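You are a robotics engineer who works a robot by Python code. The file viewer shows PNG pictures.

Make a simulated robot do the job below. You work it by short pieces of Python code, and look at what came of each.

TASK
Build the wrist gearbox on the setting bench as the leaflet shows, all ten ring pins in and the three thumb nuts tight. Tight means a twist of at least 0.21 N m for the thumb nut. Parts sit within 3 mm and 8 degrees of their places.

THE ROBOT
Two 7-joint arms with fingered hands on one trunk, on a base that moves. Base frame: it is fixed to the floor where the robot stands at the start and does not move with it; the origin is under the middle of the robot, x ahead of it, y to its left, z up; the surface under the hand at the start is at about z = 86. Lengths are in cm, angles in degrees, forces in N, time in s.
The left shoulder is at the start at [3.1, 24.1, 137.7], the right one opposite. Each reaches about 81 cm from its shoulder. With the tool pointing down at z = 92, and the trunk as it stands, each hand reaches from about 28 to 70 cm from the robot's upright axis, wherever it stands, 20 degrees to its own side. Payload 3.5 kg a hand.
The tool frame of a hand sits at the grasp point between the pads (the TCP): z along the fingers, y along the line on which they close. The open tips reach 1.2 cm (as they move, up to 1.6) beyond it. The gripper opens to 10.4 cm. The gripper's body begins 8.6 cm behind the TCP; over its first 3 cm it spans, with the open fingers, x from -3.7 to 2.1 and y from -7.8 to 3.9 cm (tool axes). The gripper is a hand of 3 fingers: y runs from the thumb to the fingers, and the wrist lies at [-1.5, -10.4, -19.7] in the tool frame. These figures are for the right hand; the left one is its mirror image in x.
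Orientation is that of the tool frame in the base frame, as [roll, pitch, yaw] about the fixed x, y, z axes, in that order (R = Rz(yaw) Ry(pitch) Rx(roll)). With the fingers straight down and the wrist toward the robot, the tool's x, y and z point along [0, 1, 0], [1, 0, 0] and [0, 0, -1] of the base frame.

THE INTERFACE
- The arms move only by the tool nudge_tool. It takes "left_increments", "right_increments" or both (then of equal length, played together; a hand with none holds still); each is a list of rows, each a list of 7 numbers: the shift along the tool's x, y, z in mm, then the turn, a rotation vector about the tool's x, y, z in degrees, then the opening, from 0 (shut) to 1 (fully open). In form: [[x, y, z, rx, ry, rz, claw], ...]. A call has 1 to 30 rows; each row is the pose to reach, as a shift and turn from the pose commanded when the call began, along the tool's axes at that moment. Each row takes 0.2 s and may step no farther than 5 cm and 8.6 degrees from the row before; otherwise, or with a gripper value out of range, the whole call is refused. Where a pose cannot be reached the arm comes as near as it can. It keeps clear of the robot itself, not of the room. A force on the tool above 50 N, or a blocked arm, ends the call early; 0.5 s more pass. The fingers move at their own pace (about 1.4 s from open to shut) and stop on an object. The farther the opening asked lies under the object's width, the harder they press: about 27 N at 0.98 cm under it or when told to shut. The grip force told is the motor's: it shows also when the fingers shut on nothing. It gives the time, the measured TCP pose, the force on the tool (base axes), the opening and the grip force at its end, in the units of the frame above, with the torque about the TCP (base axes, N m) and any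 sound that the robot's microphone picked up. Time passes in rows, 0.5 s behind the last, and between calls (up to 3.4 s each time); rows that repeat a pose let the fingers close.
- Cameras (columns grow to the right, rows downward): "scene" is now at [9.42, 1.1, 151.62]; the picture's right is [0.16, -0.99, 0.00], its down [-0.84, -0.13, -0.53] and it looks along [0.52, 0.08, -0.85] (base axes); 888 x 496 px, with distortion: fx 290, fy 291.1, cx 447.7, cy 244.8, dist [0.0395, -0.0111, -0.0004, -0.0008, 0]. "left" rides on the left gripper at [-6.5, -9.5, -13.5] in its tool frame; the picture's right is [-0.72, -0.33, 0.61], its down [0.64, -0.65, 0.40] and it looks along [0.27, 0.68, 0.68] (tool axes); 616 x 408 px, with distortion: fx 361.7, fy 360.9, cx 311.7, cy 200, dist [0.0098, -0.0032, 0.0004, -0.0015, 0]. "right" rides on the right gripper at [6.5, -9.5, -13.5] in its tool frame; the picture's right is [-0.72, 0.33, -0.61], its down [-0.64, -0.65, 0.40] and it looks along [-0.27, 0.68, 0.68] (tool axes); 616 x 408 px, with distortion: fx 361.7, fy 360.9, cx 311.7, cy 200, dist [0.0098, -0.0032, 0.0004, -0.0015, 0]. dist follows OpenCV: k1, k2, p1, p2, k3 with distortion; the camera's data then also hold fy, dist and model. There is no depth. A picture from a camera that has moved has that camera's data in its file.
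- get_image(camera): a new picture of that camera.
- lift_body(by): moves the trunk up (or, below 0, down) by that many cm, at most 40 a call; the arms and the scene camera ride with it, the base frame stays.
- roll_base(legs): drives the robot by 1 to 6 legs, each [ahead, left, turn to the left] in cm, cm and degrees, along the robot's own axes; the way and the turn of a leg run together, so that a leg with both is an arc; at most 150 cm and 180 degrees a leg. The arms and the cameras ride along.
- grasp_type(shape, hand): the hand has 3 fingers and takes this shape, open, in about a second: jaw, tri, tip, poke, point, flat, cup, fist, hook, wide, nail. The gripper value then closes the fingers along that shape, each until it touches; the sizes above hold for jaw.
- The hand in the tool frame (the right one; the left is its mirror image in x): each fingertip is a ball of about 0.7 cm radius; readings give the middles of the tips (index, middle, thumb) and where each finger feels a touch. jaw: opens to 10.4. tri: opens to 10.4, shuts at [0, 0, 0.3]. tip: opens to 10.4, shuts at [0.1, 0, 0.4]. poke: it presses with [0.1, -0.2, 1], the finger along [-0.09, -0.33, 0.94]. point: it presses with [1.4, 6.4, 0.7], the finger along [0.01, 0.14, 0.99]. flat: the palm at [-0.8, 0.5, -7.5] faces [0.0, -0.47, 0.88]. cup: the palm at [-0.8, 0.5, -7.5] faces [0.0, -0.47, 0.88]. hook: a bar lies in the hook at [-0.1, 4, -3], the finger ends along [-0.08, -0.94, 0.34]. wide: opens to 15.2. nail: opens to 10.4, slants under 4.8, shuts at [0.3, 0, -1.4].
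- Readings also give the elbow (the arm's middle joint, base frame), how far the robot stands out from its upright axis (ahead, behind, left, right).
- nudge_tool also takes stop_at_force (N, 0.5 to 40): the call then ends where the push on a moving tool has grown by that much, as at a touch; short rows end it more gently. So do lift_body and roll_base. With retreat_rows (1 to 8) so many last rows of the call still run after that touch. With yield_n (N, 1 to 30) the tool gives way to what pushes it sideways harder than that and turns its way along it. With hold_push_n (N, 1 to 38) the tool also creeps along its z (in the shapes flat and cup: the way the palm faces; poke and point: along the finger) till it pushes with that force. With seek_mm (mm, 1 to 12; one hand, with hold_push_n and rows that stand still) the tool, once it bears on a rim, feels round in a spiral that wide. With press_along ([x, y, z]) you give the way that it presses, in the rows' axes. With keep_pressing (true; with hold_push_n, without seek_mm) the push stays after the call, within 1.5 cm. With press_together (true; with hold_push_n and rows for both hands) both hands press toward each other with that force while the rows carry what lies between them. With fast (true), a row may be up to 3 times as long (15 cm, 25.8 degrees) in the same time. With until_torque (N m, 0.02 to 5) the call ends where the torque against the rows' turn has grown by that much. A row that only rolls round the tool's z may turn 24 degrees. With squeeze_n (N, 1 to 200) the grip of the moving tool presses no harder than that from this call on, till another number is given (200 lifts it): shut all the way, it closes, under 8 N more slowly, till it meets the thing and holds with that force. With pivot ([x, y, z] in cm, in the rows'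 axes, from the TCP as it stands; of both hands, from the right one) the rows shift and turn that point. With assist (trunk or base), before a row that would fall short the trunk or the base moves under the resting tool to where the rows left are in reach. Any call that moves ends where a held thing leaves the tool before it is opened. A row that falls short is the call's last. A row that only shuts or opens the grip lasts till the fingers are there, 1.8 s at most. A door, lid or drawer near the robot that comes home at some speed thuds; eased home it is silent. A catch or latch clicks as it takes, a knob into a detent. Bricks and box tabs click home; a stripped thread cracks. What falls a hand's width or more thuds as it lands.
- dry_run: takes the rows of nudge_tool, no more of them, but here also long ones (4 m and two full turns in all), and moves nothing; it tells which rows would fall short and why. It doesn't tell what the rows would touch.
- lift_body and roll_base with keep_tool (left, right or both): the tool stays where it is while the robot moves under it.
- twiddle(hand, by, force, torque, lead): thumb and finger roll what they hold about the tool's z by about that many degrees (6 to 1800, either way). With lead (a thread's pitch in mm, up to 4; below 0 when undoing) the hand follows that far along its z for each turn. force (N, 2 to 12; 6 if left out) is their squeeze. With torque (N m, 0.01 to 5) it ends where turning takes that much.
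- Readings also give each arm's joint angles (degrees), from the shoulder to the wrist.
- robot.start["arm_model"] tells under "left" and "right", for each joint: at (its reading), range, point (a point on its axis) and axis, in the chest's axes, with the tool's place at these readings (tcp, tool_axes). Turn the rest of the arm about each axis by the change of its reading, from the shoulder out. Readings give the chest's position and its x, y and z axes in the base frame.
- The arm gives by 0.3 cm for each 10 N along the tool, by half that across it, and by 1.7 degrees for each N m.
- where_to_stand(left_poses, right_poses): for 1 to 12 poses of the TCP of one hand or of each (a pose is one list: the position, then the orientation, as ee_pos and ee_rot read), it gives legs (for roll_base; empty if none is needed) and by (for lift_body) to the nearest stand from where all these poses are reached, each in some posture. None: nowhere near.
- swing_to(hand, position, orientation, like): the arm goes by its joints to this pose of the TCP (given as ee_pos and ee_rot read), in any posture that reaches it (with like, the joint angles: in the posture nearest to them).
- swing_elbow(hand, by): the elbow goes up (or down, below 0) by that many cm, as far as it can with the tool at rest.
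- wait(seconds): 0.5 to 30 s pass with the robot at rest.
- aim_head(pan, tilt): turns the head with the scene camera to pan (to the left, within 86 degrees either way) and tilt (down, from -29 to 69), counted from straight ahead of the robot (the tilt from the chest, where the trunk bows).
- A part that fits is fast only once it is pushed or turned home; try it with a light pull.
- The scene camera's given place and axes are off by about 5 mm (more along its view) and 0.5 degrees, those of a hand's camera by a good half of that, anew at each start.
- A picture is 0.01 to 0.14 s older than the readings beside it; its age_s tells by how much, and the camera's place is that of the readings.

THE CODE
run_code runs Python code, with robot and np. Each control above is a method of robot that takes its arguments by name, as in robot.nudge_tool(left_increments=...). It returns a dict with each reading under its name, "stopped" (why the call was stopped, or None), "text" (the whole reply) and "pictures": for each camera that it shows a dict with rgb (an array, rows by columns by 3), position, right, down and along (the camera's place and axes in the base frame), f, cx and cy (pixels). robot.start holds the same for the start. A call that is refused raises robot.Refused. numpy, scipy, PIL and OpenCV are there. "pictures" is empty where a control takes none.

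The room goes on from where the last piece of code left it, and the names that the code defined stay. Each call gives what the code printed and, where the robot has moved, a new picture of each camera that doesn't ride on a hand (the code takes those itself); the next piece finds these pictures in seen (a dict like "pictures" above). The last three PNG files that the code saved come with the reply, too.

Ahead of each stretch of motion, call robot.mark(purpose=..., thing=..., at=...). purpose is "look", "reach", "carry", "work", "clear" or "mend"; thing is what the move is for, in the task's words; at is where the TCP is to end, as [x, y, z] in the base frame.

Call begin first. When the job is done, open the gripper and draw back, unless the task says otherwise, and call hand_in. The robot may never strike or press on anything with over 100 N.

Request:
begin()

```text
The code runs in /workdir/runs/start0.
time: 0.0
left_ee_pos: [39.68, 21.62, 113.48]
left_ee_rot: [180.0, 0.0, 89.9]
left_ft_force: [-0.8, 0.3, -0.5]
left_torque: [0.03, 0.01, -0.01]
left_width: 10.36
left_finger_force: 0.0
left_shape: jaw
left_fingertips: [[-0.62, 5.7, 0.22], [1.1, 5.88, 0.43], [-0.02, -5.88, 0.24]]
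left_joint angles: [21.2, 21.1, -13.2, 137.3, 16.8, -113.6, 26.5]
left_elbow: [15.15, 34.04, 111.66]
right_ee_pos: [37.92, -15.28, 112.18]
right_ee_rot: [180.0, 0.0, 90.0]
right_ft_force: [-0.2, 0.6, 0.6]
right_torque: [0.02, -0.04, 0.0]
right_width: 10.34
right_finger_force: 0.1
right_shape: jaw
right_fingertips: [[0.57, 5.82, 0.32], [-1.09, 5.86, 0.36], [-0.02, -5.92, 0.19]]
right_joint angles: [14.1, -4.4, -15.9, 138.2, -11.5, -114.8, 7.9]
right_elbow: [12.28, -20.97, 109.07]
trunk travel left (down, up): [-47.2, 28.2]
robot x, y, heading: [0.24, 0.05, -0.1]
stands out: [47.3, 24.0, 40.8, 29.7]
chest position: [1.03, -0.06, 137.67]
chest axes: [[0.9995, 0.0, -0.0311], [0.0, 1.0, 0.0], [0.0311, 0.0, 0.9995]]
head pan, tilt: [9.0, 58.1]
at 0 s; pictures: scene
```

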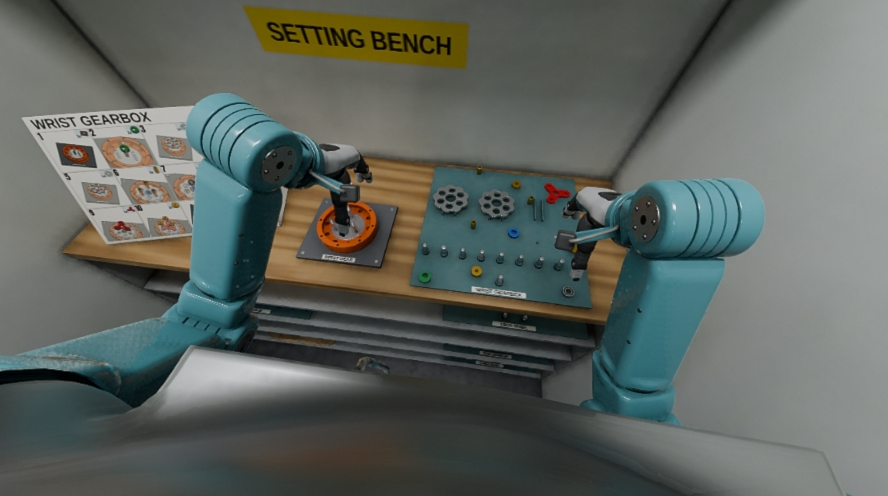

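```python
import numpy as np, cv2
from PIL import Image
print(robot.start.keys())
print(robot.start["arm_model"])
P={}
for c in ["scene","left","right"]:
    r=robot.get_image(camera=c)
    print(r.keys())
    p=r["pictures"][c]; P[c]=p
    print({k:v for k,v in p.items() if k!='rgb'})
def save(p,name,box=None,s=1):
    im=Image.fromarray(p['rgb'] if isinstance(p,dict) else p)
    if box: im=im.crop(box)
    im=im.resize((int(im.width*s),int(im.height*s)),Image.LANCZOS)
    im.save(name)
save(P['scene'],'s.png',(0,80,650,330),2.5)
save(P['left'],'l.png',None,2)
save(P['right'],'r.png',None,2)
```

```text
dict_keys(['stopped', 'text', 'time', 'left_ee_pos', 'left_ee_rot', 'left_ft_force', 'left_torque', 'left_width', 'left_finger_force', 'left_shape', 'left_fingertips', 'left_joint angles', 'left_elbow', 'right_ee_pos', 'right_ee_rot', 'right_ft_force', 'right_torque', 'right_width', 'right_finger_force', 'right_shape', 'right_fingertips', 'right_joint angles', 'right_elbow', 'trunk travel left (down, up)', 'robot x, y, heading', 'stands out', 'chest position', 'chest axes', 'head pan, tilt', 'pictures', 'arm_model'])
{'left': {'at': [21.2, 21.12, -13.2, 137.3, 16.84, -113.64, 26.54], 'range': [[-66.0, 170.0], [-23.0, 147.0], [-147.0, 147.0], [2.0, 144.0], [-164.0, 164.0], [-115.0, 115.0], [-172.0, 172.0]], 'point': [[2.0, 17.35, 0.0], [2.0, 24.05, 0.0], [5.05, 27.31, -7.87], [14.87, 34.31, -25.44], [20.96, 30.91, -19.19], [28.3, 23.16, -3.56], [31.74, 23.16, -7.85]], 'axis': [[0.0, -1.0, 0.0], [0.9323, 0.0, 0.3616], [-0.3373, -0.3603, 0.8697], [-0.0861, -0.9082, -0.4097], [-0.3878, 0.4093, -0.8259], [-0.3483, -0.8946, -0.2798], [-0.6263, 0.0, 0.7796]], 'slides': [False, False, False, False, False, False, False], 'tcp': [39.35, 21.65, -22.95], 'tool_axes': [[0.0, 1.0, 0.0001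], [0.9995, 0.0, 0.031], [0.031, 0.0001, -0.9995]]}, 'right': {'at': [14.11, -4.38, -15.89, 138.15, -11.51, -114.82, 7.94], 'range': [[-66.0, 170.0], [-23.0, 147.0], [-147.0, 147.0], [2.0, 144.0], [-164.0, 164.0], [-115.0, 115.0], [-172.0, 172.0]], 'point': [[2.0, -17.35, 0.0], [2.0, -24.05, 0.0], [4.2, -23.36, -8.75], [12.0, -20.96, -28.43], [18.35, -19.12, -21.81], [26.64, -16.75, -4.95], [30.08, -16.75, -9.24]], 'axis': [[0.0, -1.0, 0.0], [-0.9698, 0.0, -0.2439], [0.2431, 0.0764, -0.967], [0.2835, -0.959, -0.0044], [0.4378, 0.1253, 0.8903], [0.1076, -0.9904, 0.0865], [0.6264, 0.0, -0.7795]], 'slides': [False, False, False, False, False, False, False], 'tcp': [37.69, -15.24, -24.34], 'tool_axes': [[0.0, 1.0, 0.0], [0.9995, 0.0, 0.0312], [0.0312, 0.0, -0.9995]]}}
dict_keys(['stopped', 'text', 'taken', 'pictures'])
{'position': array([  9.42,   1.1 , 151.62]), 'right': array([ 0.156 , -0.9878,  0.    ]), 'down': array([-0.8386, -0.1324, -0.5285]), 'along': array([ 0.522 ,  0.0824, -0.849 ]), 'f': 290.0, 'cx': 447.7, 'cy': 244.8, 'fy': 291.1, 'dist': array([ 0.0395, -0.0111, -0.0004, -0.0008,  0.    ]), 'model': 'radial', 'age_s': 0.033}
dict_keys(['stopped', 'text', 'taken', 'pictures'])
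{'position': array([ 30.25,  15.23, 127.02]), 'right': array([-0.3274, -0.7195, -0.6124]), 'down': array([-0.6515,  0.6414, -0.4052]), 'along': array([ 0.6843,  0.2664, -0.6787]), 'f': 361.7, 'cx': 311.7, 'cy': 200.0, 'fy': 360.9, 'dist': array([ 0.0098, -0.0032,  0.0004, -0.0015,  0.    ]), 'model': 'radial', 'age_s': 0.041}
dict_keys(['stopped', 'text', 'taken', 'pictures'])
{'position': array([ 28.58,  -8.66, 125.84]), 'right': array([ 0.3262, -0.7189,  0.6137]), 'down': array([-0.6532, -0.6408, -0.4033]), 'along': array([ 0.6832, -0.2694, -0.6787]), 'f': 361.7, 'cx': 311.7, 'cy': 200.0, 'fy': 360.9, 'dist': array([ 0.0098, -0.0032,  0.0004, -0.0015,  0.    ]), 'model': 'radial', 'age_s': 0.029}
at 0 s; pictures: s.png, l.png, r.png
```

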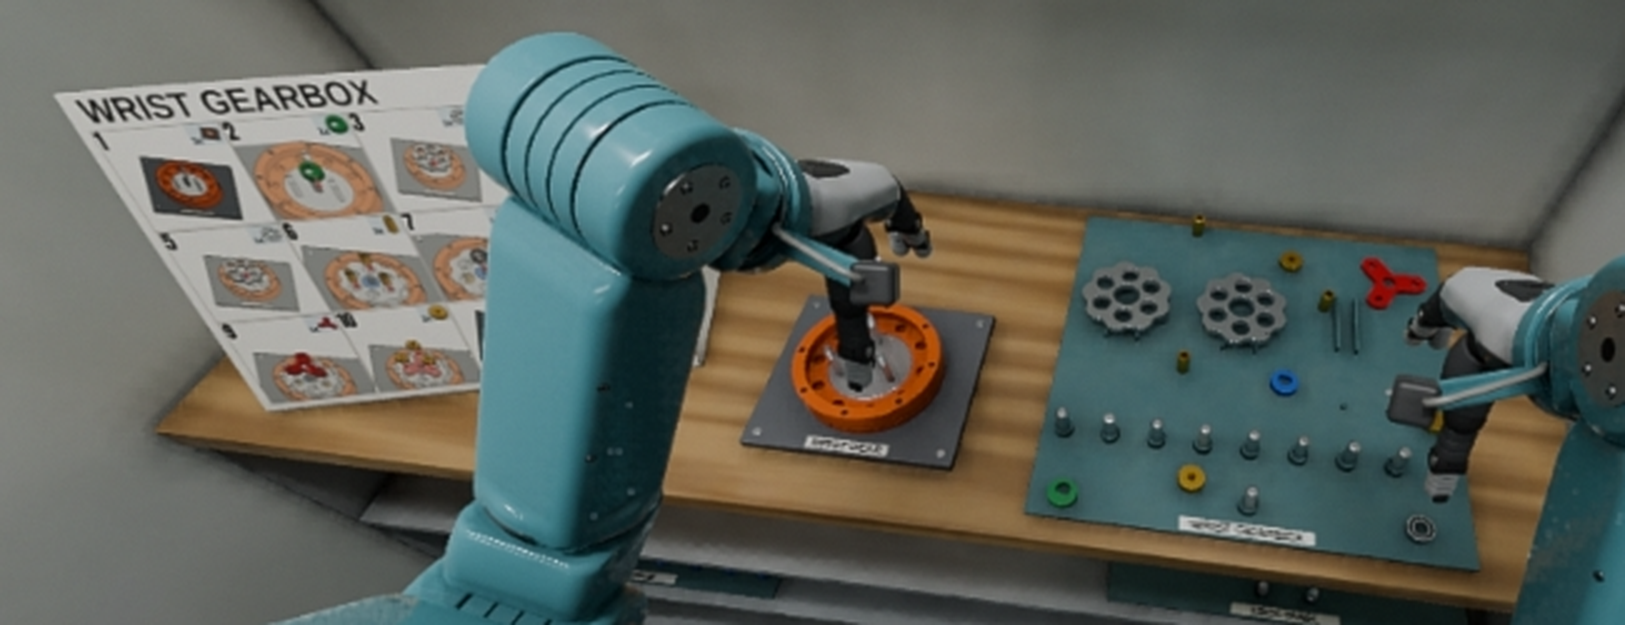

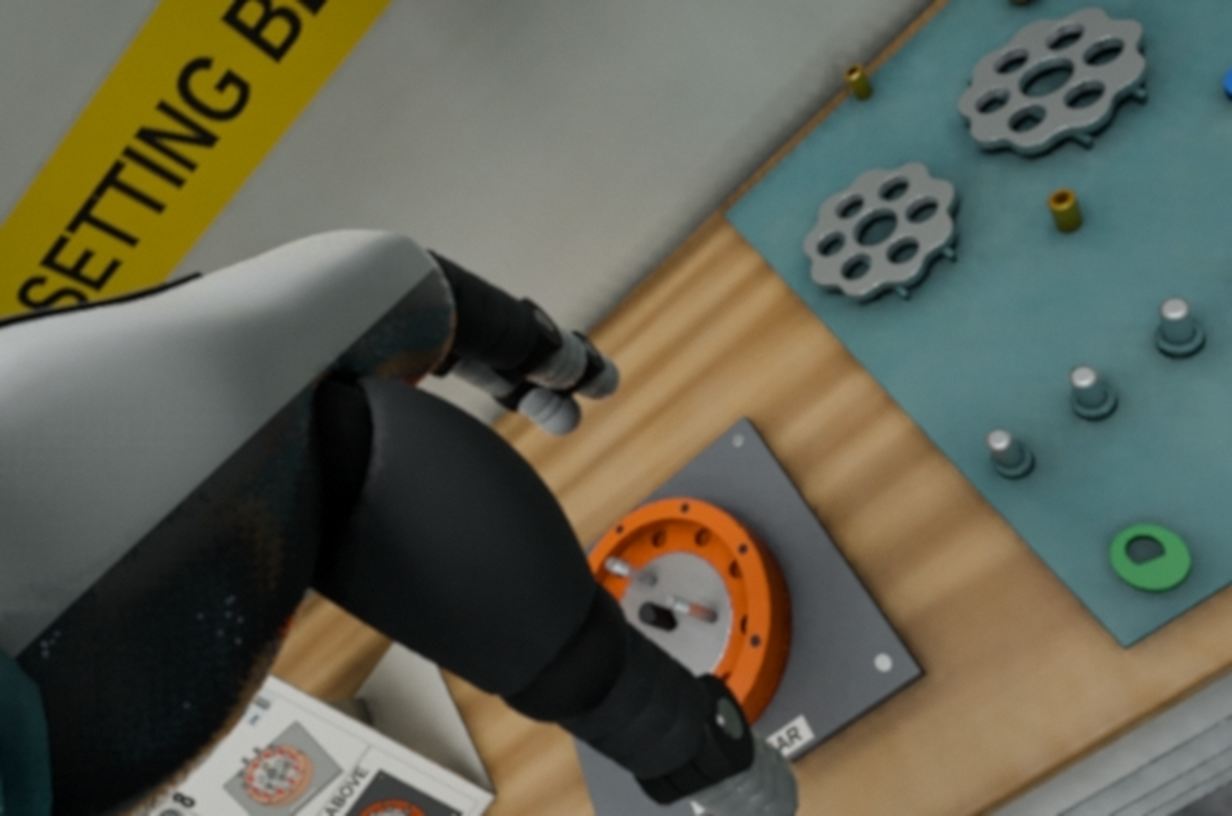

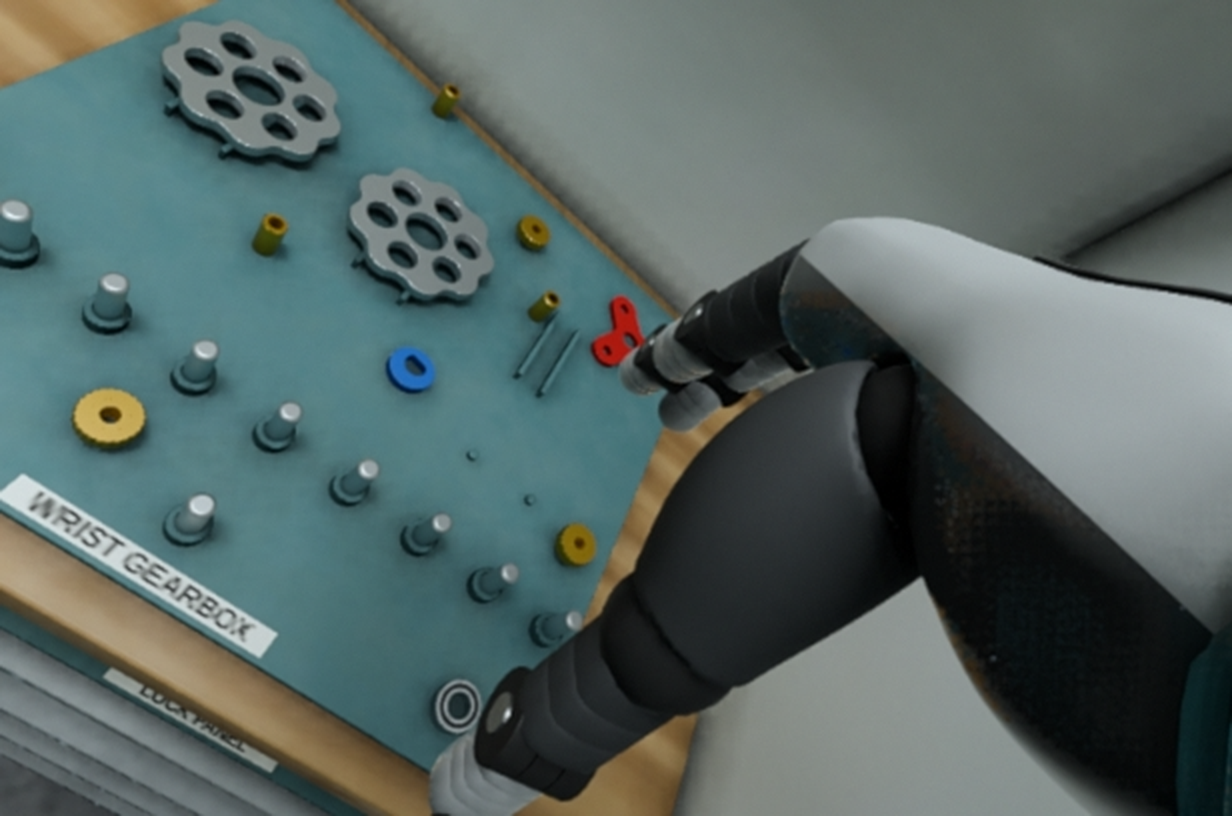

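```python
from scipy.spatial.transform import Rotation as Rot
def Kof(p): return np.array([[p['f'],0,p['cx']],[0,p['fy'],p['cy']],[0,0,1.]])
def Rc(p):
    M=np.array([p['right'],p['down'],p['along']]).T
    U,_,Vt=np.linalg.svd(M); return U@Vt
def ray(p,uv):
    uv=np.array(uv,float).reshape(-1,1,2)
    n=cv2.undistortPoints(uv,Kof(p),np.array(p['dist'])).reshape(-1,2)
    d=np.c_[n,np.ones(len(n))]@Rc(p).T
    return d/np.linalg.norm(d,axis=1)[:,None]
def onz(p,uv,z):
    d=ray(p,uv); o=np.array(p['position'])
    t=(z-o[2])/d[:,2]
    return (o+d*t[:,None]).squeeze()
def proj(p,X):
    X=np.array(X,float).reshape(-1,3)
    Xc=(X-np.array(p['position']))@Rc(p)
    uv,_=cv2.projectPoints(Xc,np.zeros(3),np.zeros(3),Kof(p),np.array(p['dist']))
    return uv.reshape(-1,2).squeeze()
def tri(obs):
    A=np.zeros((3,3));b=np.zeros(3)
    for p,uv in obs:
        d=ray(p,uv)[0];M=np.eye(3)-np.outer(d,d);A+=M;b+=M@np.array(p['position'])
    X=np.linalg.solve(A,b)
    return X,[np.round(proj(p,X)-np.array(uv),1) for p,uv in obs]
def ortho(p,x0,x1,y0,y1,z,res=20):
    # top view: image up = +x, image left = +y
    xs=np.arange(x1,x0,-1/res); ys=np.arange(y1,y0,-1/res)
    Y,X=np.meshgrid(ys,xs)
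    pts=np.c_[X.ravel(),Y.ravel(),np.full(X.size,z)]
    Xc=(pts-np.array(p['position']))@Rc(p)
    x=Xc[:,0]/Xc[:,2];y=Xc[:,1]/Xc[:,2];k1,k2,p1,p2,k3=p['dist'];r2=x*x+y*y
    g=1+k1*r2+k2*r2*r2+k3*r2**3
    xd=x*g+2*p1*x*y+p2*(r2+2*x*x);yd=y*g+p1*(r2+2*y*y)+2*p2*x*y
    u=(p['f']*xd+p['cx']).reshape(X.shape).astype(np.float32);v=(p['fy']*yd+p['cy']).reshape(X.shape).astype(np.float32)
    return cv2.remap(p['rgb'],u,v,cv2.INTER_CUBIC)
np.set_printoptions(precision=2,suppress=True,linewidth=150)
S0=P['scene'];L0=P['left'];R0=P['right']
print(onz(S0,[(107,244),(62,252),(296,258),(381,267),(397,206),(325,199),(411,285),(592,308),(435,167),(575,178),(605,322)],86))
save(S0,'s.png',(10,95,210,255),7)
save(L0,'l.png',(50,320,270,408),6)
print(tri([(S0,(424.8,276.8)),(L0,(575,278))]))
print(tri([(S0,(513.6,232.8)),(R0,(205.5,184.5))]))
print(tri([(S0,(451,198.5)),(R0,(128.5,43.5)),(L0,(439,114))]))
print(tri([(S0,(496.6,203.5)),(R0,(212.5,115.5)),(L0,(524,38.5))]))
```

```text
[[ 36.26  94.26  86.  ]
 [ 32.38 103.49  86.  ]
 [ 39.77  45.27  86.  ]
 [ 40.59  23.16  86.  ]
 [ 60.51  24.05  86.  ]
 [ 59.7   45.39  86.  ]
 [ 36.94  14.55  86.  ]
 [ 37.94 -28.43  86.  ]
 [ 77.86  16.    86.  ]
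 [ 79.72 -27.5   86.  ]
 [ 35.05 -30.94  86.  ]]
(array([40.37, 11.47, 85.35]), [array([ 1.5, -1.4]), array([0.5, 5.4])])
(array([ 58.45, -10.14,  84.07]), [array([ 0.5, -2. ]), array([-3.2,  2.9])])
(array([64.99,  8.53, 88.2 ]), [array([ 1.3, -2.8]), array([-4.2,  1.2]), array([1.5, 2.3])])
(array([65.01, -4.56, 88.44]), [array([ 1.5, -3. ]), array([-4.2,  1.1]), array([2.2, 2.1])])
at 0 s; pictures: s.png, l.png
```

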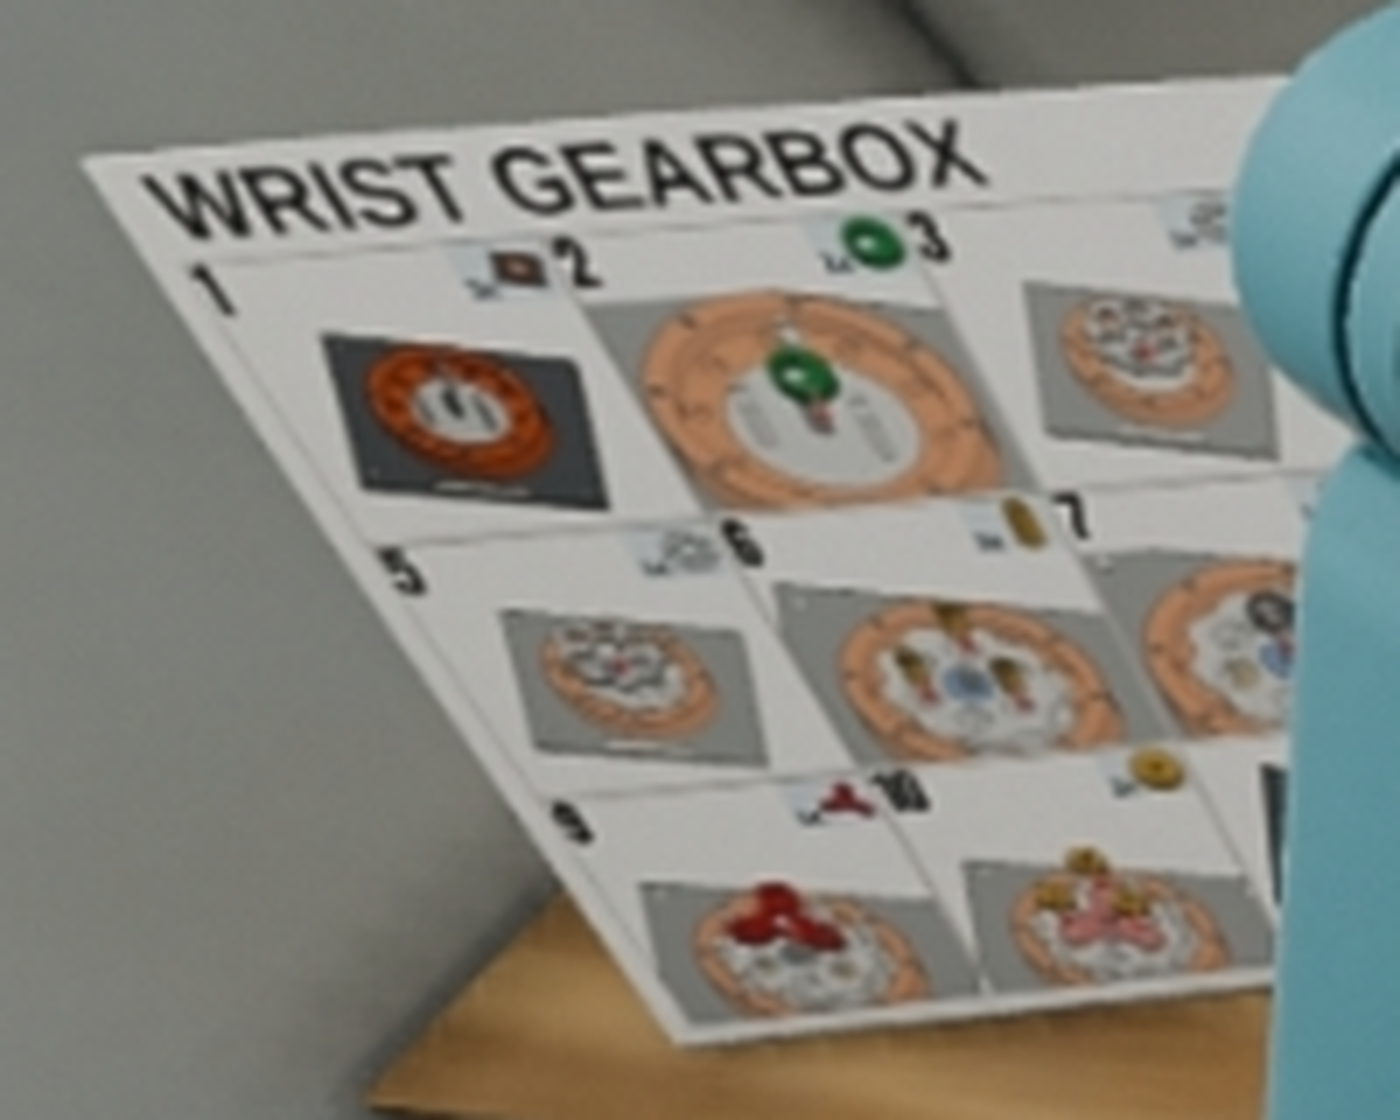

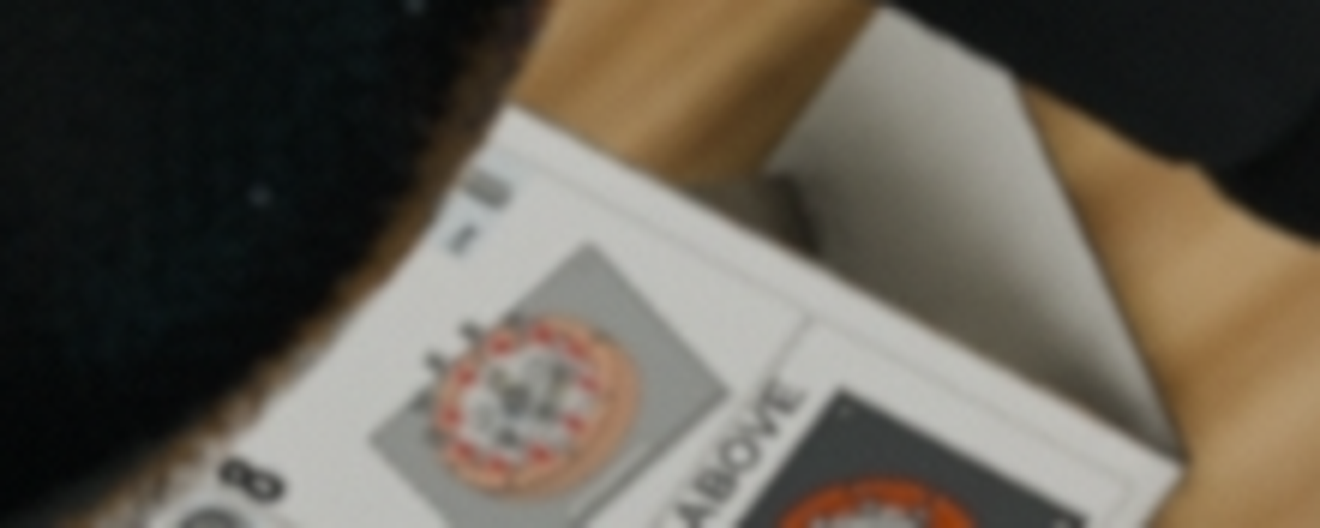

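```python
print(onz(S0,[(107,244),(191,236)],86), onz(L0,[(247,397.5)],86))
print(tri([(S0,(279,226)),(L0,(247,397.5))]))
print(tri([(S0,(381,267)),(L0,(462,337.5))]),tri([(S0,(397.5,206)),(L0,(373,208.5))]))
print(tri([(S0,(411,285)),(L0,(564,324))]),tri([(S0,(435,167)),(L0,(362,106.5))]))
save(ortho(S0,30,85,-35,55,86.3,14),'o.png')
def D(x,y,z,yaw=90): return [x,y,z,180,0,yaw]
for nm,kw in [('R all',dict(right_poses=[D(50,34,90),D(50,34,98),D(76,3,88),D(72,-22,88),D(42,-22,88),D(41,11,88)])),
   ('L all',dict(left_poses=[D(50,34,90),D(50,34,98),D(76,3,88),D(72,-22,88),D(42,-22,88),D(41,11,88)])),
   ('both',dict(left_poses=[D(50,34,90),D(50,34,98),D(41,11,88),D(65,9,88)],right_poses=[D(50,34,90,130),D(50,34,98,130),D(76,3,88,110),D(72,-22,88),D(42,-22,88,70)]))]:
    r=robot.where_to_stand(**kw); print(nm,r['text'] if r else r)
```

```text
[[36.26 94.26 86.  ]
 [41.84 75.02 86.  ]] [50.35 53.81 86.  ]
(array([54.36, 61.81, 76.96]), [array([-0.8, -1.4]), array([2.5, 1. ])])
(array([42.4 , 24.1 , 82.54]), [array([ 1. , -0.4]), array([-0.8,  2.3])]) (array([58.17, 22.63, 90.  ]), [array([ 0.3, -2.2]), array([3. , 3.6])])
(array([38.24, 14.9 , 83.38]), [array([ 0.9, -0.6]), array([-0.3,  2.9])]) (array([72.28, 14.97, 92.05]), [array([-0.7, -1.9]), array([3.7, 1.4])])
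R all legs: [[7.5, 15.0, 0.0], [0.0, 0.0, 30.0]]
by: -10.0
L all legs: [[0.0, -7.5, 0.0], [0.0, 0.0, -60.0]]
by: -10.0
both legs: [[0.0, 22.5, 0.0]]
by: -40.0
at 0 s; pictures: scene, o.png
```

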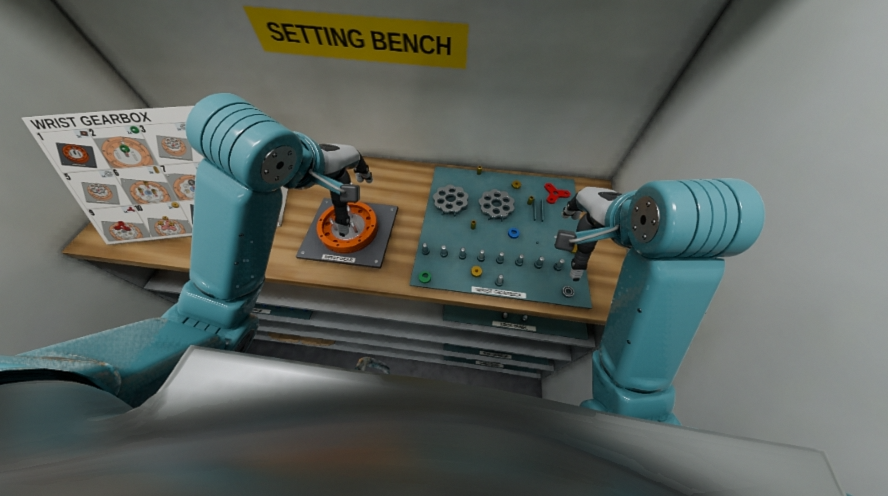

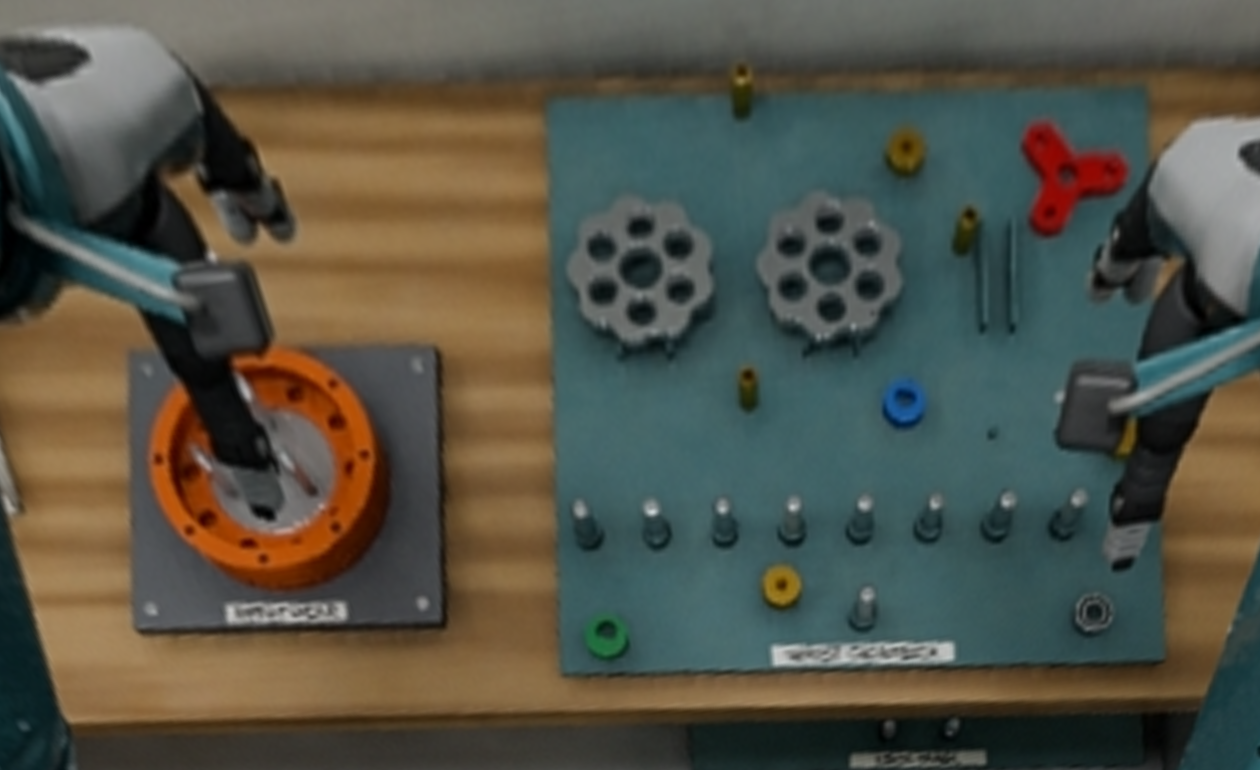

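```python
from scipy.optimize import least_squares
AM=robot.start['arm_model']
def fk(h,q):
    m=AM[h];R=np.eye(3);t=np.zeros(3);pts=[]
    for i in range(7):
        a=np.array(m['axis'][i]);a/=np.linalg.norm(a);p=np.array(m['point'][i])
        pts.append(R@p+t)
        Ri=Rot.from_rotvec(a*np.radians(q[i]-m['at'][i])).as_matrix()
        t=R@(p-Ri@p)+t;R=R@Ri
    return R@np.array(m['tcp'])+t,R@np.array(m['tool_axes']).T,np.array(pts)
def RPY(e): return Rot.from_euler('xyz',e,degrees=True).as_matrix()
def toRPY(R): return Rot.from_matrix(R).as_euler('xyz',degrees=True)
def ik(h,pos,R,cp,cR,q0=None):
    m=AM[h];lo=np.array(m['range'])[:,0]+2;hi=np.array(m['range'])[:,1]-2
    q0=np.clip(np.array(m['at'] if q0 is None else q0,float),lo+.1,hi-.1)
    pl=cR.T@(np.array(pos)-cp);Rl=cR.T@R
    def f(q):
        p,Rr,_=fk(h,q);return np.r_[p-pl,Rot.from_matrix(Rl.T@Rr).as_rotvec()*20,(q-q0)*0.002]
    s=least_squares(f,q0,bounds=(lo,hi));p,Rr,pts=fk(h,s.x)
    return s.x,np.linalg.norm(s.fun[:6]),pts@cR.T+cp
st=robot.start
cp=np.array(st['chest position']);cR=np.array(st['chest axes']).T
p,R,pts=fk('right',st['right_joint angles']);print(cR@p+cp,st['right_ee_pos'],pts@cR.T+cp)
tg=[(50,34,90,90),(50,34,100,90),(50,34,90,150),(50,34,90,30),(76,3,88,90),(72,-22,88,90),(72,-22,88,70),(42,-22,88,90),(41,11,88,90),(41,11,100,90),(65,9,88,90)]
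for bx,by,hd,dz in [(7.5,15,30,-10),(5,20,15,-10),(7,25,0,-10),(7,25,0,-20),(3,20,20,-15)]:
    Rz=RPY([0,0,hd]);c=np.array([bx,by,0])+Rz@np.array([0.8,0,137.67+dz])
    print(bx,by,hd,dz)
    for x,y,z,yw in tg:
        q,e,pts=ik('right',(x,y,z),RPY([180,0,yw]),c,Rz@cR)
        print('  ',(x,y,z,yw),np.round(q),round(e,2),'elbow',np.round(pts[3]))
for k in [[[0,0,0,0,0,0,1]]]:
    print(robot.dry_run(right_increments=[[180,380,240,0,0,0,1]])['text'])
```

```text
[ 37.94 -15.28 112.19] [37.92, -15.28, 112.18] [[  3.03 -17.41 137.61]
 [  3.03 -24.11 137.61]
 [  4.95 -23.42 128.79]
 [ 12.13 -21.01 108.88]
 [ 18.68 -19.17 115.31]
 [ 27.48 -16.81 131.91]
 [ 30.79 -16.8  127.51]]
7.5 15 30 -10
   (50, 34, 90, 90) [ 19. -17. -28.  91. -38. -92.  52.] 0.0 elbow [ 26.   9. 101.]
   (50, 34, 100, 90) [  27.  -20.  -28.  100.  -39. -108.   43.] 0.0 elbow [ 28.  13. 103.]
   (50, 34, 90, 150) [ 18.  -5. -19. 101.   6. -81.  -9.] 0.0 elbow [ 29.   4. 100.]
   (50, 34, 90, 30) [  67.   -8.  -87.   53.   49. -113.  150.] 0.01 elbow [ 42.  15. 115.]
   (76, 3, 88, 90) [ 26.  16.  13.  79.   0. -71.  15.] 0.0 elbow [ 39.  -5. 102.]
   (72, -22, 88, 90) [ 10.  29.  43.  80.  24. -70. -15.] 0.0 elbow [ 35. -16. 103.]
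   (72, -22, 88, 70) [ 11.  26.  40.  84.   8. -71.  10.] 0.0 elbow [ 35. -14. 102.]
   (42, -22, 88, 90) [-33.  -8.  66. 131.  44. -73. -24.] 0.0 elbow [  7. -11. 102.]
   (41, 11, 88, 90) [-25.   0. -20. 139. -34. -85.  40.] 0.0 elbow [ 12. -10. 100.]
   (41, 11, 100, 90) [  -3.  -16.  -25.  142.  -55. -113.   16.] 4.57 elbow [17.  4. 99.]
   (65, 9, 88, 90) [ 12.   5.   7. 105. -10. -81.  22.] 0.0 elbow [30. -3. 99.]
5 20 15 -10
   (50, 34, 90, 90) [ 21. -20. -31.  84. -33. -86.  45.] 0.0 elbow [ 22.  12. 102.]
   (50, 34, 100, 90) [  31.  -21.  -33.   93.  -30. -103.   41.] 0.0 elbow [ 26.  13. 105.]
   (50, 34, 90, 150) [ 24. -11. -22.  89.  12. -79. -20.] 0.0 elbow [ 25.   7. 101.]
   (50, 34, 90, 30) [  61.  -21.  -73.   40.   22. -109.  130.] 0.04 elbow [ 33.  17. 114.]
   (76, 3, 88, 90) [ 47.  10.   0.  47.   2. -57.   9.] 0.0 elbow [ 38.  -2. 109.]
   (72, -22, 88, 90) [ 40.  31.  19.  45.  24. -58. -23.] 0.0 elbow [ 35. -14. 109.]
   (72, -22, 88, 70) [ 37.  29.  15.  53.   8. -59.   8.] 0.0 elbow [ 35. -13. 108.]
   (42, -22, 88, 90) [-15.   7.  54. 120.  36. -81. -26.] 0.0 elbow [  9. -10.  99.]
   (41, 11, 88, 90) [-15.   0. -17. 133. -22. -83.  26.] 0.0 elbow [ 8. -4. 98.]
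   (41, 11, 100, 90) [   4.  -10.  -18.  142.  -31. -113.   10.] 1.88 elbow [16.  5. 98.]
   (65, 9, 88, 90) [ 25.   3.  -2.  86.  -7. -74.  16.] 0.0 elbow [ 28.  -0. 101.]
7 25 0 -10
   (50, 34, 90, 90) [ 20. -21. -41.  84. -28. -84.  41.] 0.0 elbow [ 20.  14. 102.]
   (50, 34, 100, 90) [  32.  -21.  -45.   93.  -20. -102.   41.] 0.0 elbow [ 25.  14. 105.]
   (50, 34, 90, 150) [ 24. -16. -27.  85.  14. -79. -28.] 0.0 elbow [ 23.  11. 102.]
   (50, 34, 90, 30) [  64.  -21.  -90.   53.   36. -107.  133.] 1.31 elbow [ 34.  14. 115.]
   (76, 3, 88, 90) [ 66.  -0.  -4.  12.   3. -38.   2.] 0.74 elbow [ 38.   1. 117.]
   (72, -22, 88, 90) [ 64.  22.  12.  11.  21. -41. -37.] 1.8 elbow [ 36. -11. 117.]
   (72, -22, 88, 70) [ 64.  20.   3.  12.   8. -38.  -1.] 0.83 elbow [ 36. -10. 117.]
   (42, -22, 88, 90) [ -2.  14.  40. 109.  34. -83. -31.] 0.0 elbow [10. -8. 99.]
   (41, 11, 88, 90) [-11.   2. -20. 130. -14. -82.  17.] 0.0 elbow [ 6.  1. 98.]
   (41, 11, 100, 90) [   6.   -3.  -22.  142.  -15. -112.   11.] 0.49 elbow [15.  4. 98.]
   (65, 9, 88, 90) [ 32.  -3.  -9.  75.  -4. -69.  10.] 0.0 elbow [ 27.   3. 103.]
7 25 0 -20
   (50, 34, 90, 90) [  32.  -21.  -45.   93.  -20. -102.   41.] 0.0 elbow [25. 14. 95.]
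   (50, 34, 100, 90) [  46.  -21.  -44.   97.  -10. -113.   43.] 1.54 elbow [30. 14. 99.]
   (50, 34, 90, 150) [ 31. -20. -26.  94.  14. -95. -23.] 0.0 elbow [26. 12. 95.]
   (50, 34, 90, 30) [  81.  -21.  -93.   60.   57. -113.  137.] 0.59 elbow [ 36.  14. 112.]
   (76, 3, 88, 90) [ 63.   1.  -4.  39.   2. -63.   2.] 0.01 elbow [ 38.   1. 106.]
   (72, -22, 88, 90) [ 70.  24.   9.  21.  18. -58. -30.] 0.02 elbow [ 36. -12. 110.]
   (72, -22, 88, 70) [ 62.  21.   5.  38.   6. -62.   0.] 0.01 elbow [ 35. -10. 106.]
   (42, -22, 88, 90) [   8.   17.   44.  120.   33. -104.  -27.] 0.0 elbow [ 15. -10.  90.]
   (41, 11, 88, 90) [   1.   -2.  -21.  142.  -15. -106.   12.] 0.0 elbow [12.  3. 87.]
   (41, 11, 100, 90) [  13.  -21.  -23.  142.  -37. -113.   -7.] 5.02 elbow [18. 13. 91.]
   (65, 9, 88, 90) [ 38.  -4.  -8.  86.  -4. -86.   8.] 0.0 elbow [30.  3. 95.]
3 20 20 -15
   (50, 34, 90, 90) [ 26. -18. -27.  91. -32. -94.  41.] 0.0 elbow [23. 13. 98.]
   (50, 34, 100, 90) [  37.  -21.  -26.   97.  -31. -109.   35.] 0.0 elbow [ 27.  16. 101.]
   (50, 34, 90, 150) [ 28.  -9. -17.  96.  13. -88. -18.] 0.0 elbow [27.  9. 97.]
   (50, 34, 90, 30) [  74.  -10.  -87.   53.   49. -113.  139.] 0.01 elbow [ 37.  15. 114.]
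   (76, 3, 88, 90) [ 47.  15.   5.  56.   3. -66.   8.] 0.0 elbow [ 38.  -2. 104.]
   (72, -22, 88, 90) [ 38.  36.  24.  53.  24. -66. -21.] 0.0 elbow [ 35. -14. 105.]
   (72, -22, 88, 70) [ 36.  33.  21.  59.   9. -67.   6.] 0.0 elbow [ 35. -13. 104.]
   (42, -22, 88, 90) [-10.   9.  64. 125.  37. -93. -25.] 0.0 elbow [ 12. -10.  94.]
   (41, 11, 88, 90) [-11.  -1. -12. 141. -21. -95.  22.] 0.0 elbow [10. -2. 93.]
   (41, 11, 100, 90) [  11.  -21.  -10.  142.  -44. -113.   -4.] 3.55 elbow [17. 11. 95.]
   (65, 9, 88, 90) [ 28.   6.   3.  93.  -5. -83.  15.] 0.0 elbow [30.  0. 97.]
right hand would fall short: row 1 (row 1: the arm is stretched; short by 15.5 cm and 0.0 degrees; the last pose is in reach with the trunk moved by -40.0 cm; with assist the robot looks for a place from which the rows are in reach)
right fingertips at the last pose, as now bent (base frame): [[81.8, 3.4, 88.0], [81.9, 1.7, 87.9], [70.1, 2.8, 88.1]]
at 0 s; pictures: scene
```

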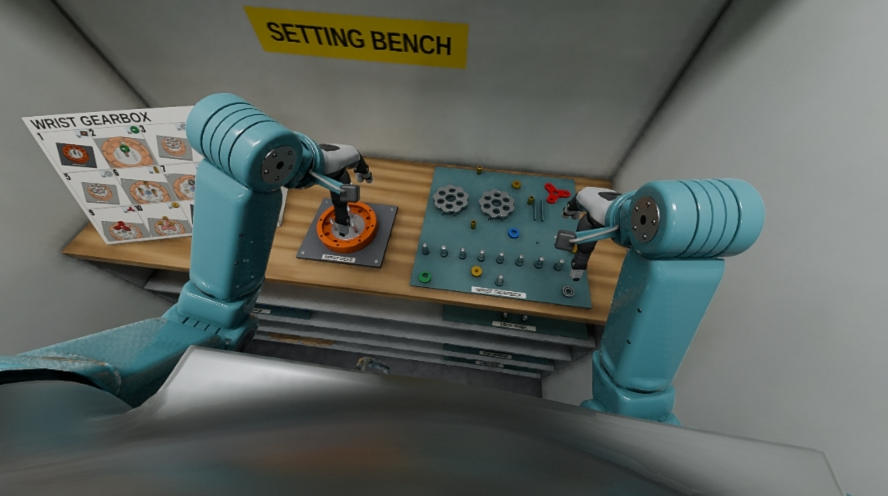

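```python
for x in (85,92,100,110,125):
    r=robot.where_to_stand(right_poses=[D(x,0,100)]); print(x,r['text'].replace('\n',' ') if r else r)
r=robot.where_to_stand(right_poses=[D(50,34,90),D(50,34,98),D(77,3,88,170),D(72,-22,88),D(42,-22,88),D(41,11,88)]);print(r['text'])
r=robot.where_to_stand(right_poses=[D(50,34,90,150),D(50,34,98,150),D(77,3,88,150),D(72,-22,88),D(42,-22,88),D(41,11,88)]);print(r['text'])
save(S0,'s.png',(200,270,640,420),3)
```

```text
85 legs: [[7.5, 0.0, 0.0], [0.0, 0.0, 60.0]] by: -10.0
92 legs: [[7.5, 0.0, 0.0], [0.0, 0.0, 60.0]] by: -20.0
100 legs: [[120.0, 0.0, 0.0]] by: 0.0
110 legs: [[120.0, 15.0, 0.0]] by: 0.0
125 legs: [[112.5, 45.0, 0.0]] by: 0.0
legs: [[7.5, 0.0, 0.0], [0.0, 0.0, 60.0]]
by: -10.0
legs: [[7.5, 0.0, 0.0], [0.0, 0.0, 60.0]]
by: -10.0
at 0 s; pictures: scene, s.png
```

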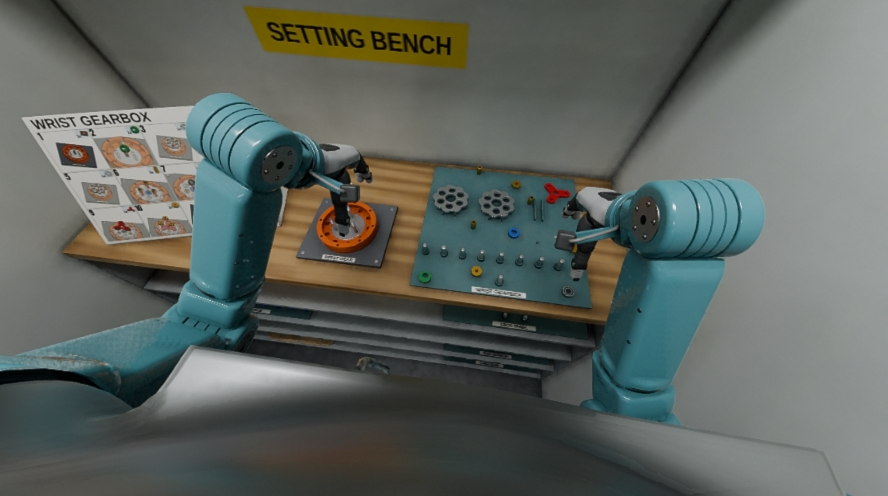

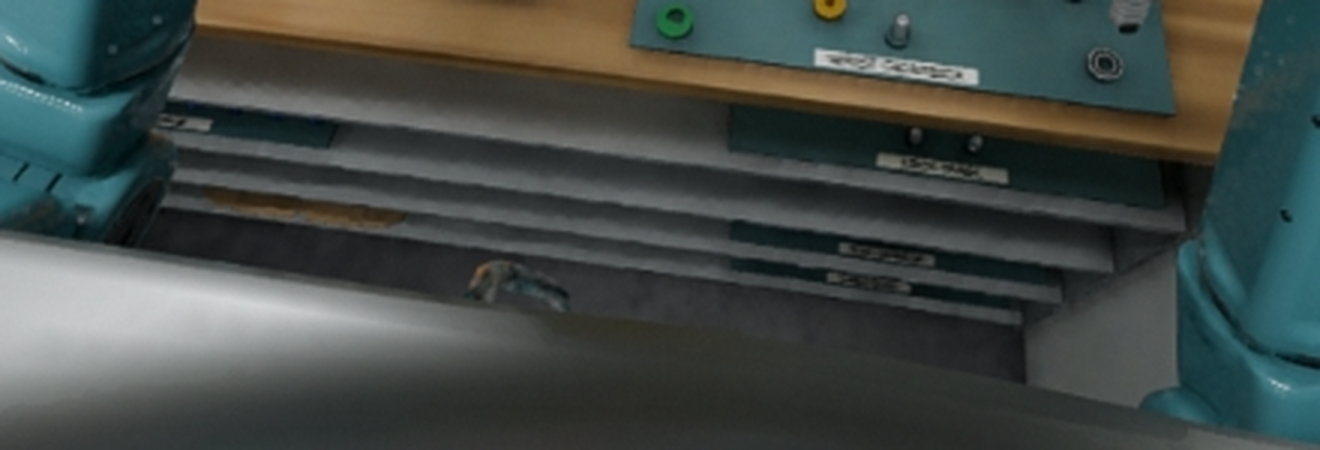

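```python
tg=[(50,34,90,135),(50,34,100,135),(50,34,90,190),(50,34,90,70),(77,3,88,160),(77,3,88,120),(72,-22,88,70),(74,-11,88,90),(42,-22,88,60),(42,-22,96,60),(40,11,87,100),(40,11,98,100),(40,11,87,160),(40,11,87,50),(44,-1,97,100),(47,13,98,110),(66,9,88,90)]
for bx,by,hd,dz in [(6,16,30,-5),(4,19,27,-8),(6,18,25,-5),(6,18,25,-10),(6,14,35,0)]:
    Rz=RPY([0,0,hd]);c=np.array([bx,by,0])+Rz@np.array([0.8,0,137.67+dz])
    out=[]
    for x,y,z,yw in tg:
        q,e,pts=ik('right',(x,y,z),RPY([180,0,yw]),c,Rz@cR)
        out.append(f"{e:.1f}/{q[3]:.0f}/{q[5]:.0f}")
    print(bx,by,hd,dz,out)
```

```text
6 16 30 -5 ['0.0/94/-71', '0.0/107/-90', '0.0/79/-83', '0.0/75/-93', '1.2/12/-63', '0.0/54/-57', '0.0/70/-59', '0.0/71/-59', '0.0/127/-62', '0.0/140/-81', '0.0/130/-66', '3.1/142/-101', '0.0/126/-68', '0.0/119/-96', '3.3/142/-86', '0.0/140/-93', '0.0/92/-70']
4 19 27 -8 ['0.0/98/-76', '0.0/108/-95', '0.0/80/-90', '0.0/81/-95', '2.4/11/-65', '0.0/45/-58', '0.0/62/-59', '0.0/64/-61', '0.0/126/-71', '0.0/138/-92', '0.0/135/-71', '4.3/142/-109', '0.0/128/-81', '0.0/125/-97', '2.7/142/-101', '0.0/140/-100', '0.0/91/-73']
6 18 25 -5 ['0.0/93/-71', '0.0/105/-89', '0.0/76/-84', '0.0/75/-91', '2.3/11/-62', '0.0/45/-54', '0.0/63/-56', '0.0/64/-57', '0.0/124/-64', '0.0/137/-83', '0.0/129/-66', '2.8/142/-98', '0.0/124/-72', '0.0/119/-94', '2.1/142/-87', '0.0/138/-93', '0.0/88/-68']
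6 18 25 -10 ['0.0/100/-80', '0.0/109/-98', '0.0/83/-92', '0.0/82/-99', '1.0/12/-68', '0.0/56/-65', '0.0/72/-66', '0.0/73/-67', '0.0/133/-75', '0.6/142/-98', '0.0/139/-77', '5.0/142/-113', '0.0/133/-83', '0.0/127/-103', '4.6/142/-111', '0.4/142/-106', '0.0/96/-78']
6 14 35 0 ['0.0/87/-62', '0.0/103/-81', '0.0/72/-74', '0.0/65/-87', '1.8/11/-58', '0.0/48/-48', '0.0/65/-50', '0.0/66/-50', '0.0/119/-50', '0.0/134/-66', '0.0/120/-57', '0.0/142/-80', '0.0/118/-52', '0.0/109/-91', '0.4/142/-68', '0.0/134/-81', '0.0/86/-61']
at 0 s; pictures: none, as the robot has not moved
```

```python
LOG=[]   # all pictures with the tool poses
ST=dict(robot.start)
def upd(r):
    for k,v in r.items():
        if k not in('pictures',): ST[k]=v
    return r
def pic(c,tag=''):
    p=robot.get_image(camera=c)['pictures'][c]
    p=dict(p);p['cam']=c;p['tag']=tag;p['id']=len(LOG)
    p['st']={k:v for k,v in ST.items() if k not in('pictures','arm_model','text')}
    LOG.append(p);return p
for c,p in P.items():
    p['cam']=c;p['tag']='start';p['id']=len(LOG);p['st']={k:v for k,v in ST.items() if k not in('pictures','arm_model','text')};LOG.append(p)
robot.mark(purpose="reach",thing="wrist gearbox parts on the setting bench",at=[46.5,21.7,112])
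r=upd(robot.roll_base(legs=[[5.8,16,0],[0,0,30]]))
print(r['text'])
S1=pic('scene');L1=pic('left');R1=pic('right')
save(S1,'s.png',(100,50,800,400),2.2);save(L1,'l.png',None,2);save(R1,'r.png',None,2)
```

```text
time: 2.8
left_ee_pos: [28.95, 55.08, 113.54]
left_ee_rot: [-180.0, 0.0, 120.6]
left_ft_force: [-0.2, 0.3, -0.2]
left_torque: [-0.02, 0.0, 0.0]
left_width: 10.36
left_finger_force: 0.2
left_shape: jaw
left_fingertips: [[-0.62, 5.7, 0.22], [1.1, 5.88, 0.43], [-0.02, -5.88, 0.24]]
left_joint angles: [21.1, 21.1, -13.1, 137.3, 16.9, -113.6, 26.5]
left_elbow: [1.24, 53.43, 111.85]
right_ee_pos: [46.2, 22.5, 112.3]
right_ee_rot: [-180.0, 0.0, 120.6]
right_ft_force: [0.7, 0.8, -1.1]
right_torque: [-0.02, 0.03, 0.02]
right_width: 10.34
right_finger_force: 0.0
right_shape: jaw
right_fingertips: [[0.57, 5.82, 0.32], [-1.09, 5.86, 0.36], [-0.02, -5.92, 0.19]]
right_joint angles: [14.2, -4.4, -16.0, 138.1, -11.6, -114.9, 7.9]
right_elbow: [26.85, 4.61, 109.05]
trunk travel left (down, up): [-47.2, 28.2]
robot x, y, heading: [5.81, 16.24, 30.5]
stands out: [47.3, 24.0, 40.8, 29.7]
chest position: [6.67, 16.91, 137.66]
chest axes: [[0.86, 0.5093, -0.0312], [-0.5096, 0.8604, -0.0003], [0.0267, 0.0162, 0.9995]]
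head pan, tilt: [9.0, 58.1]
at 3 s; pictures: scene, s.png, l.png, r.png
```

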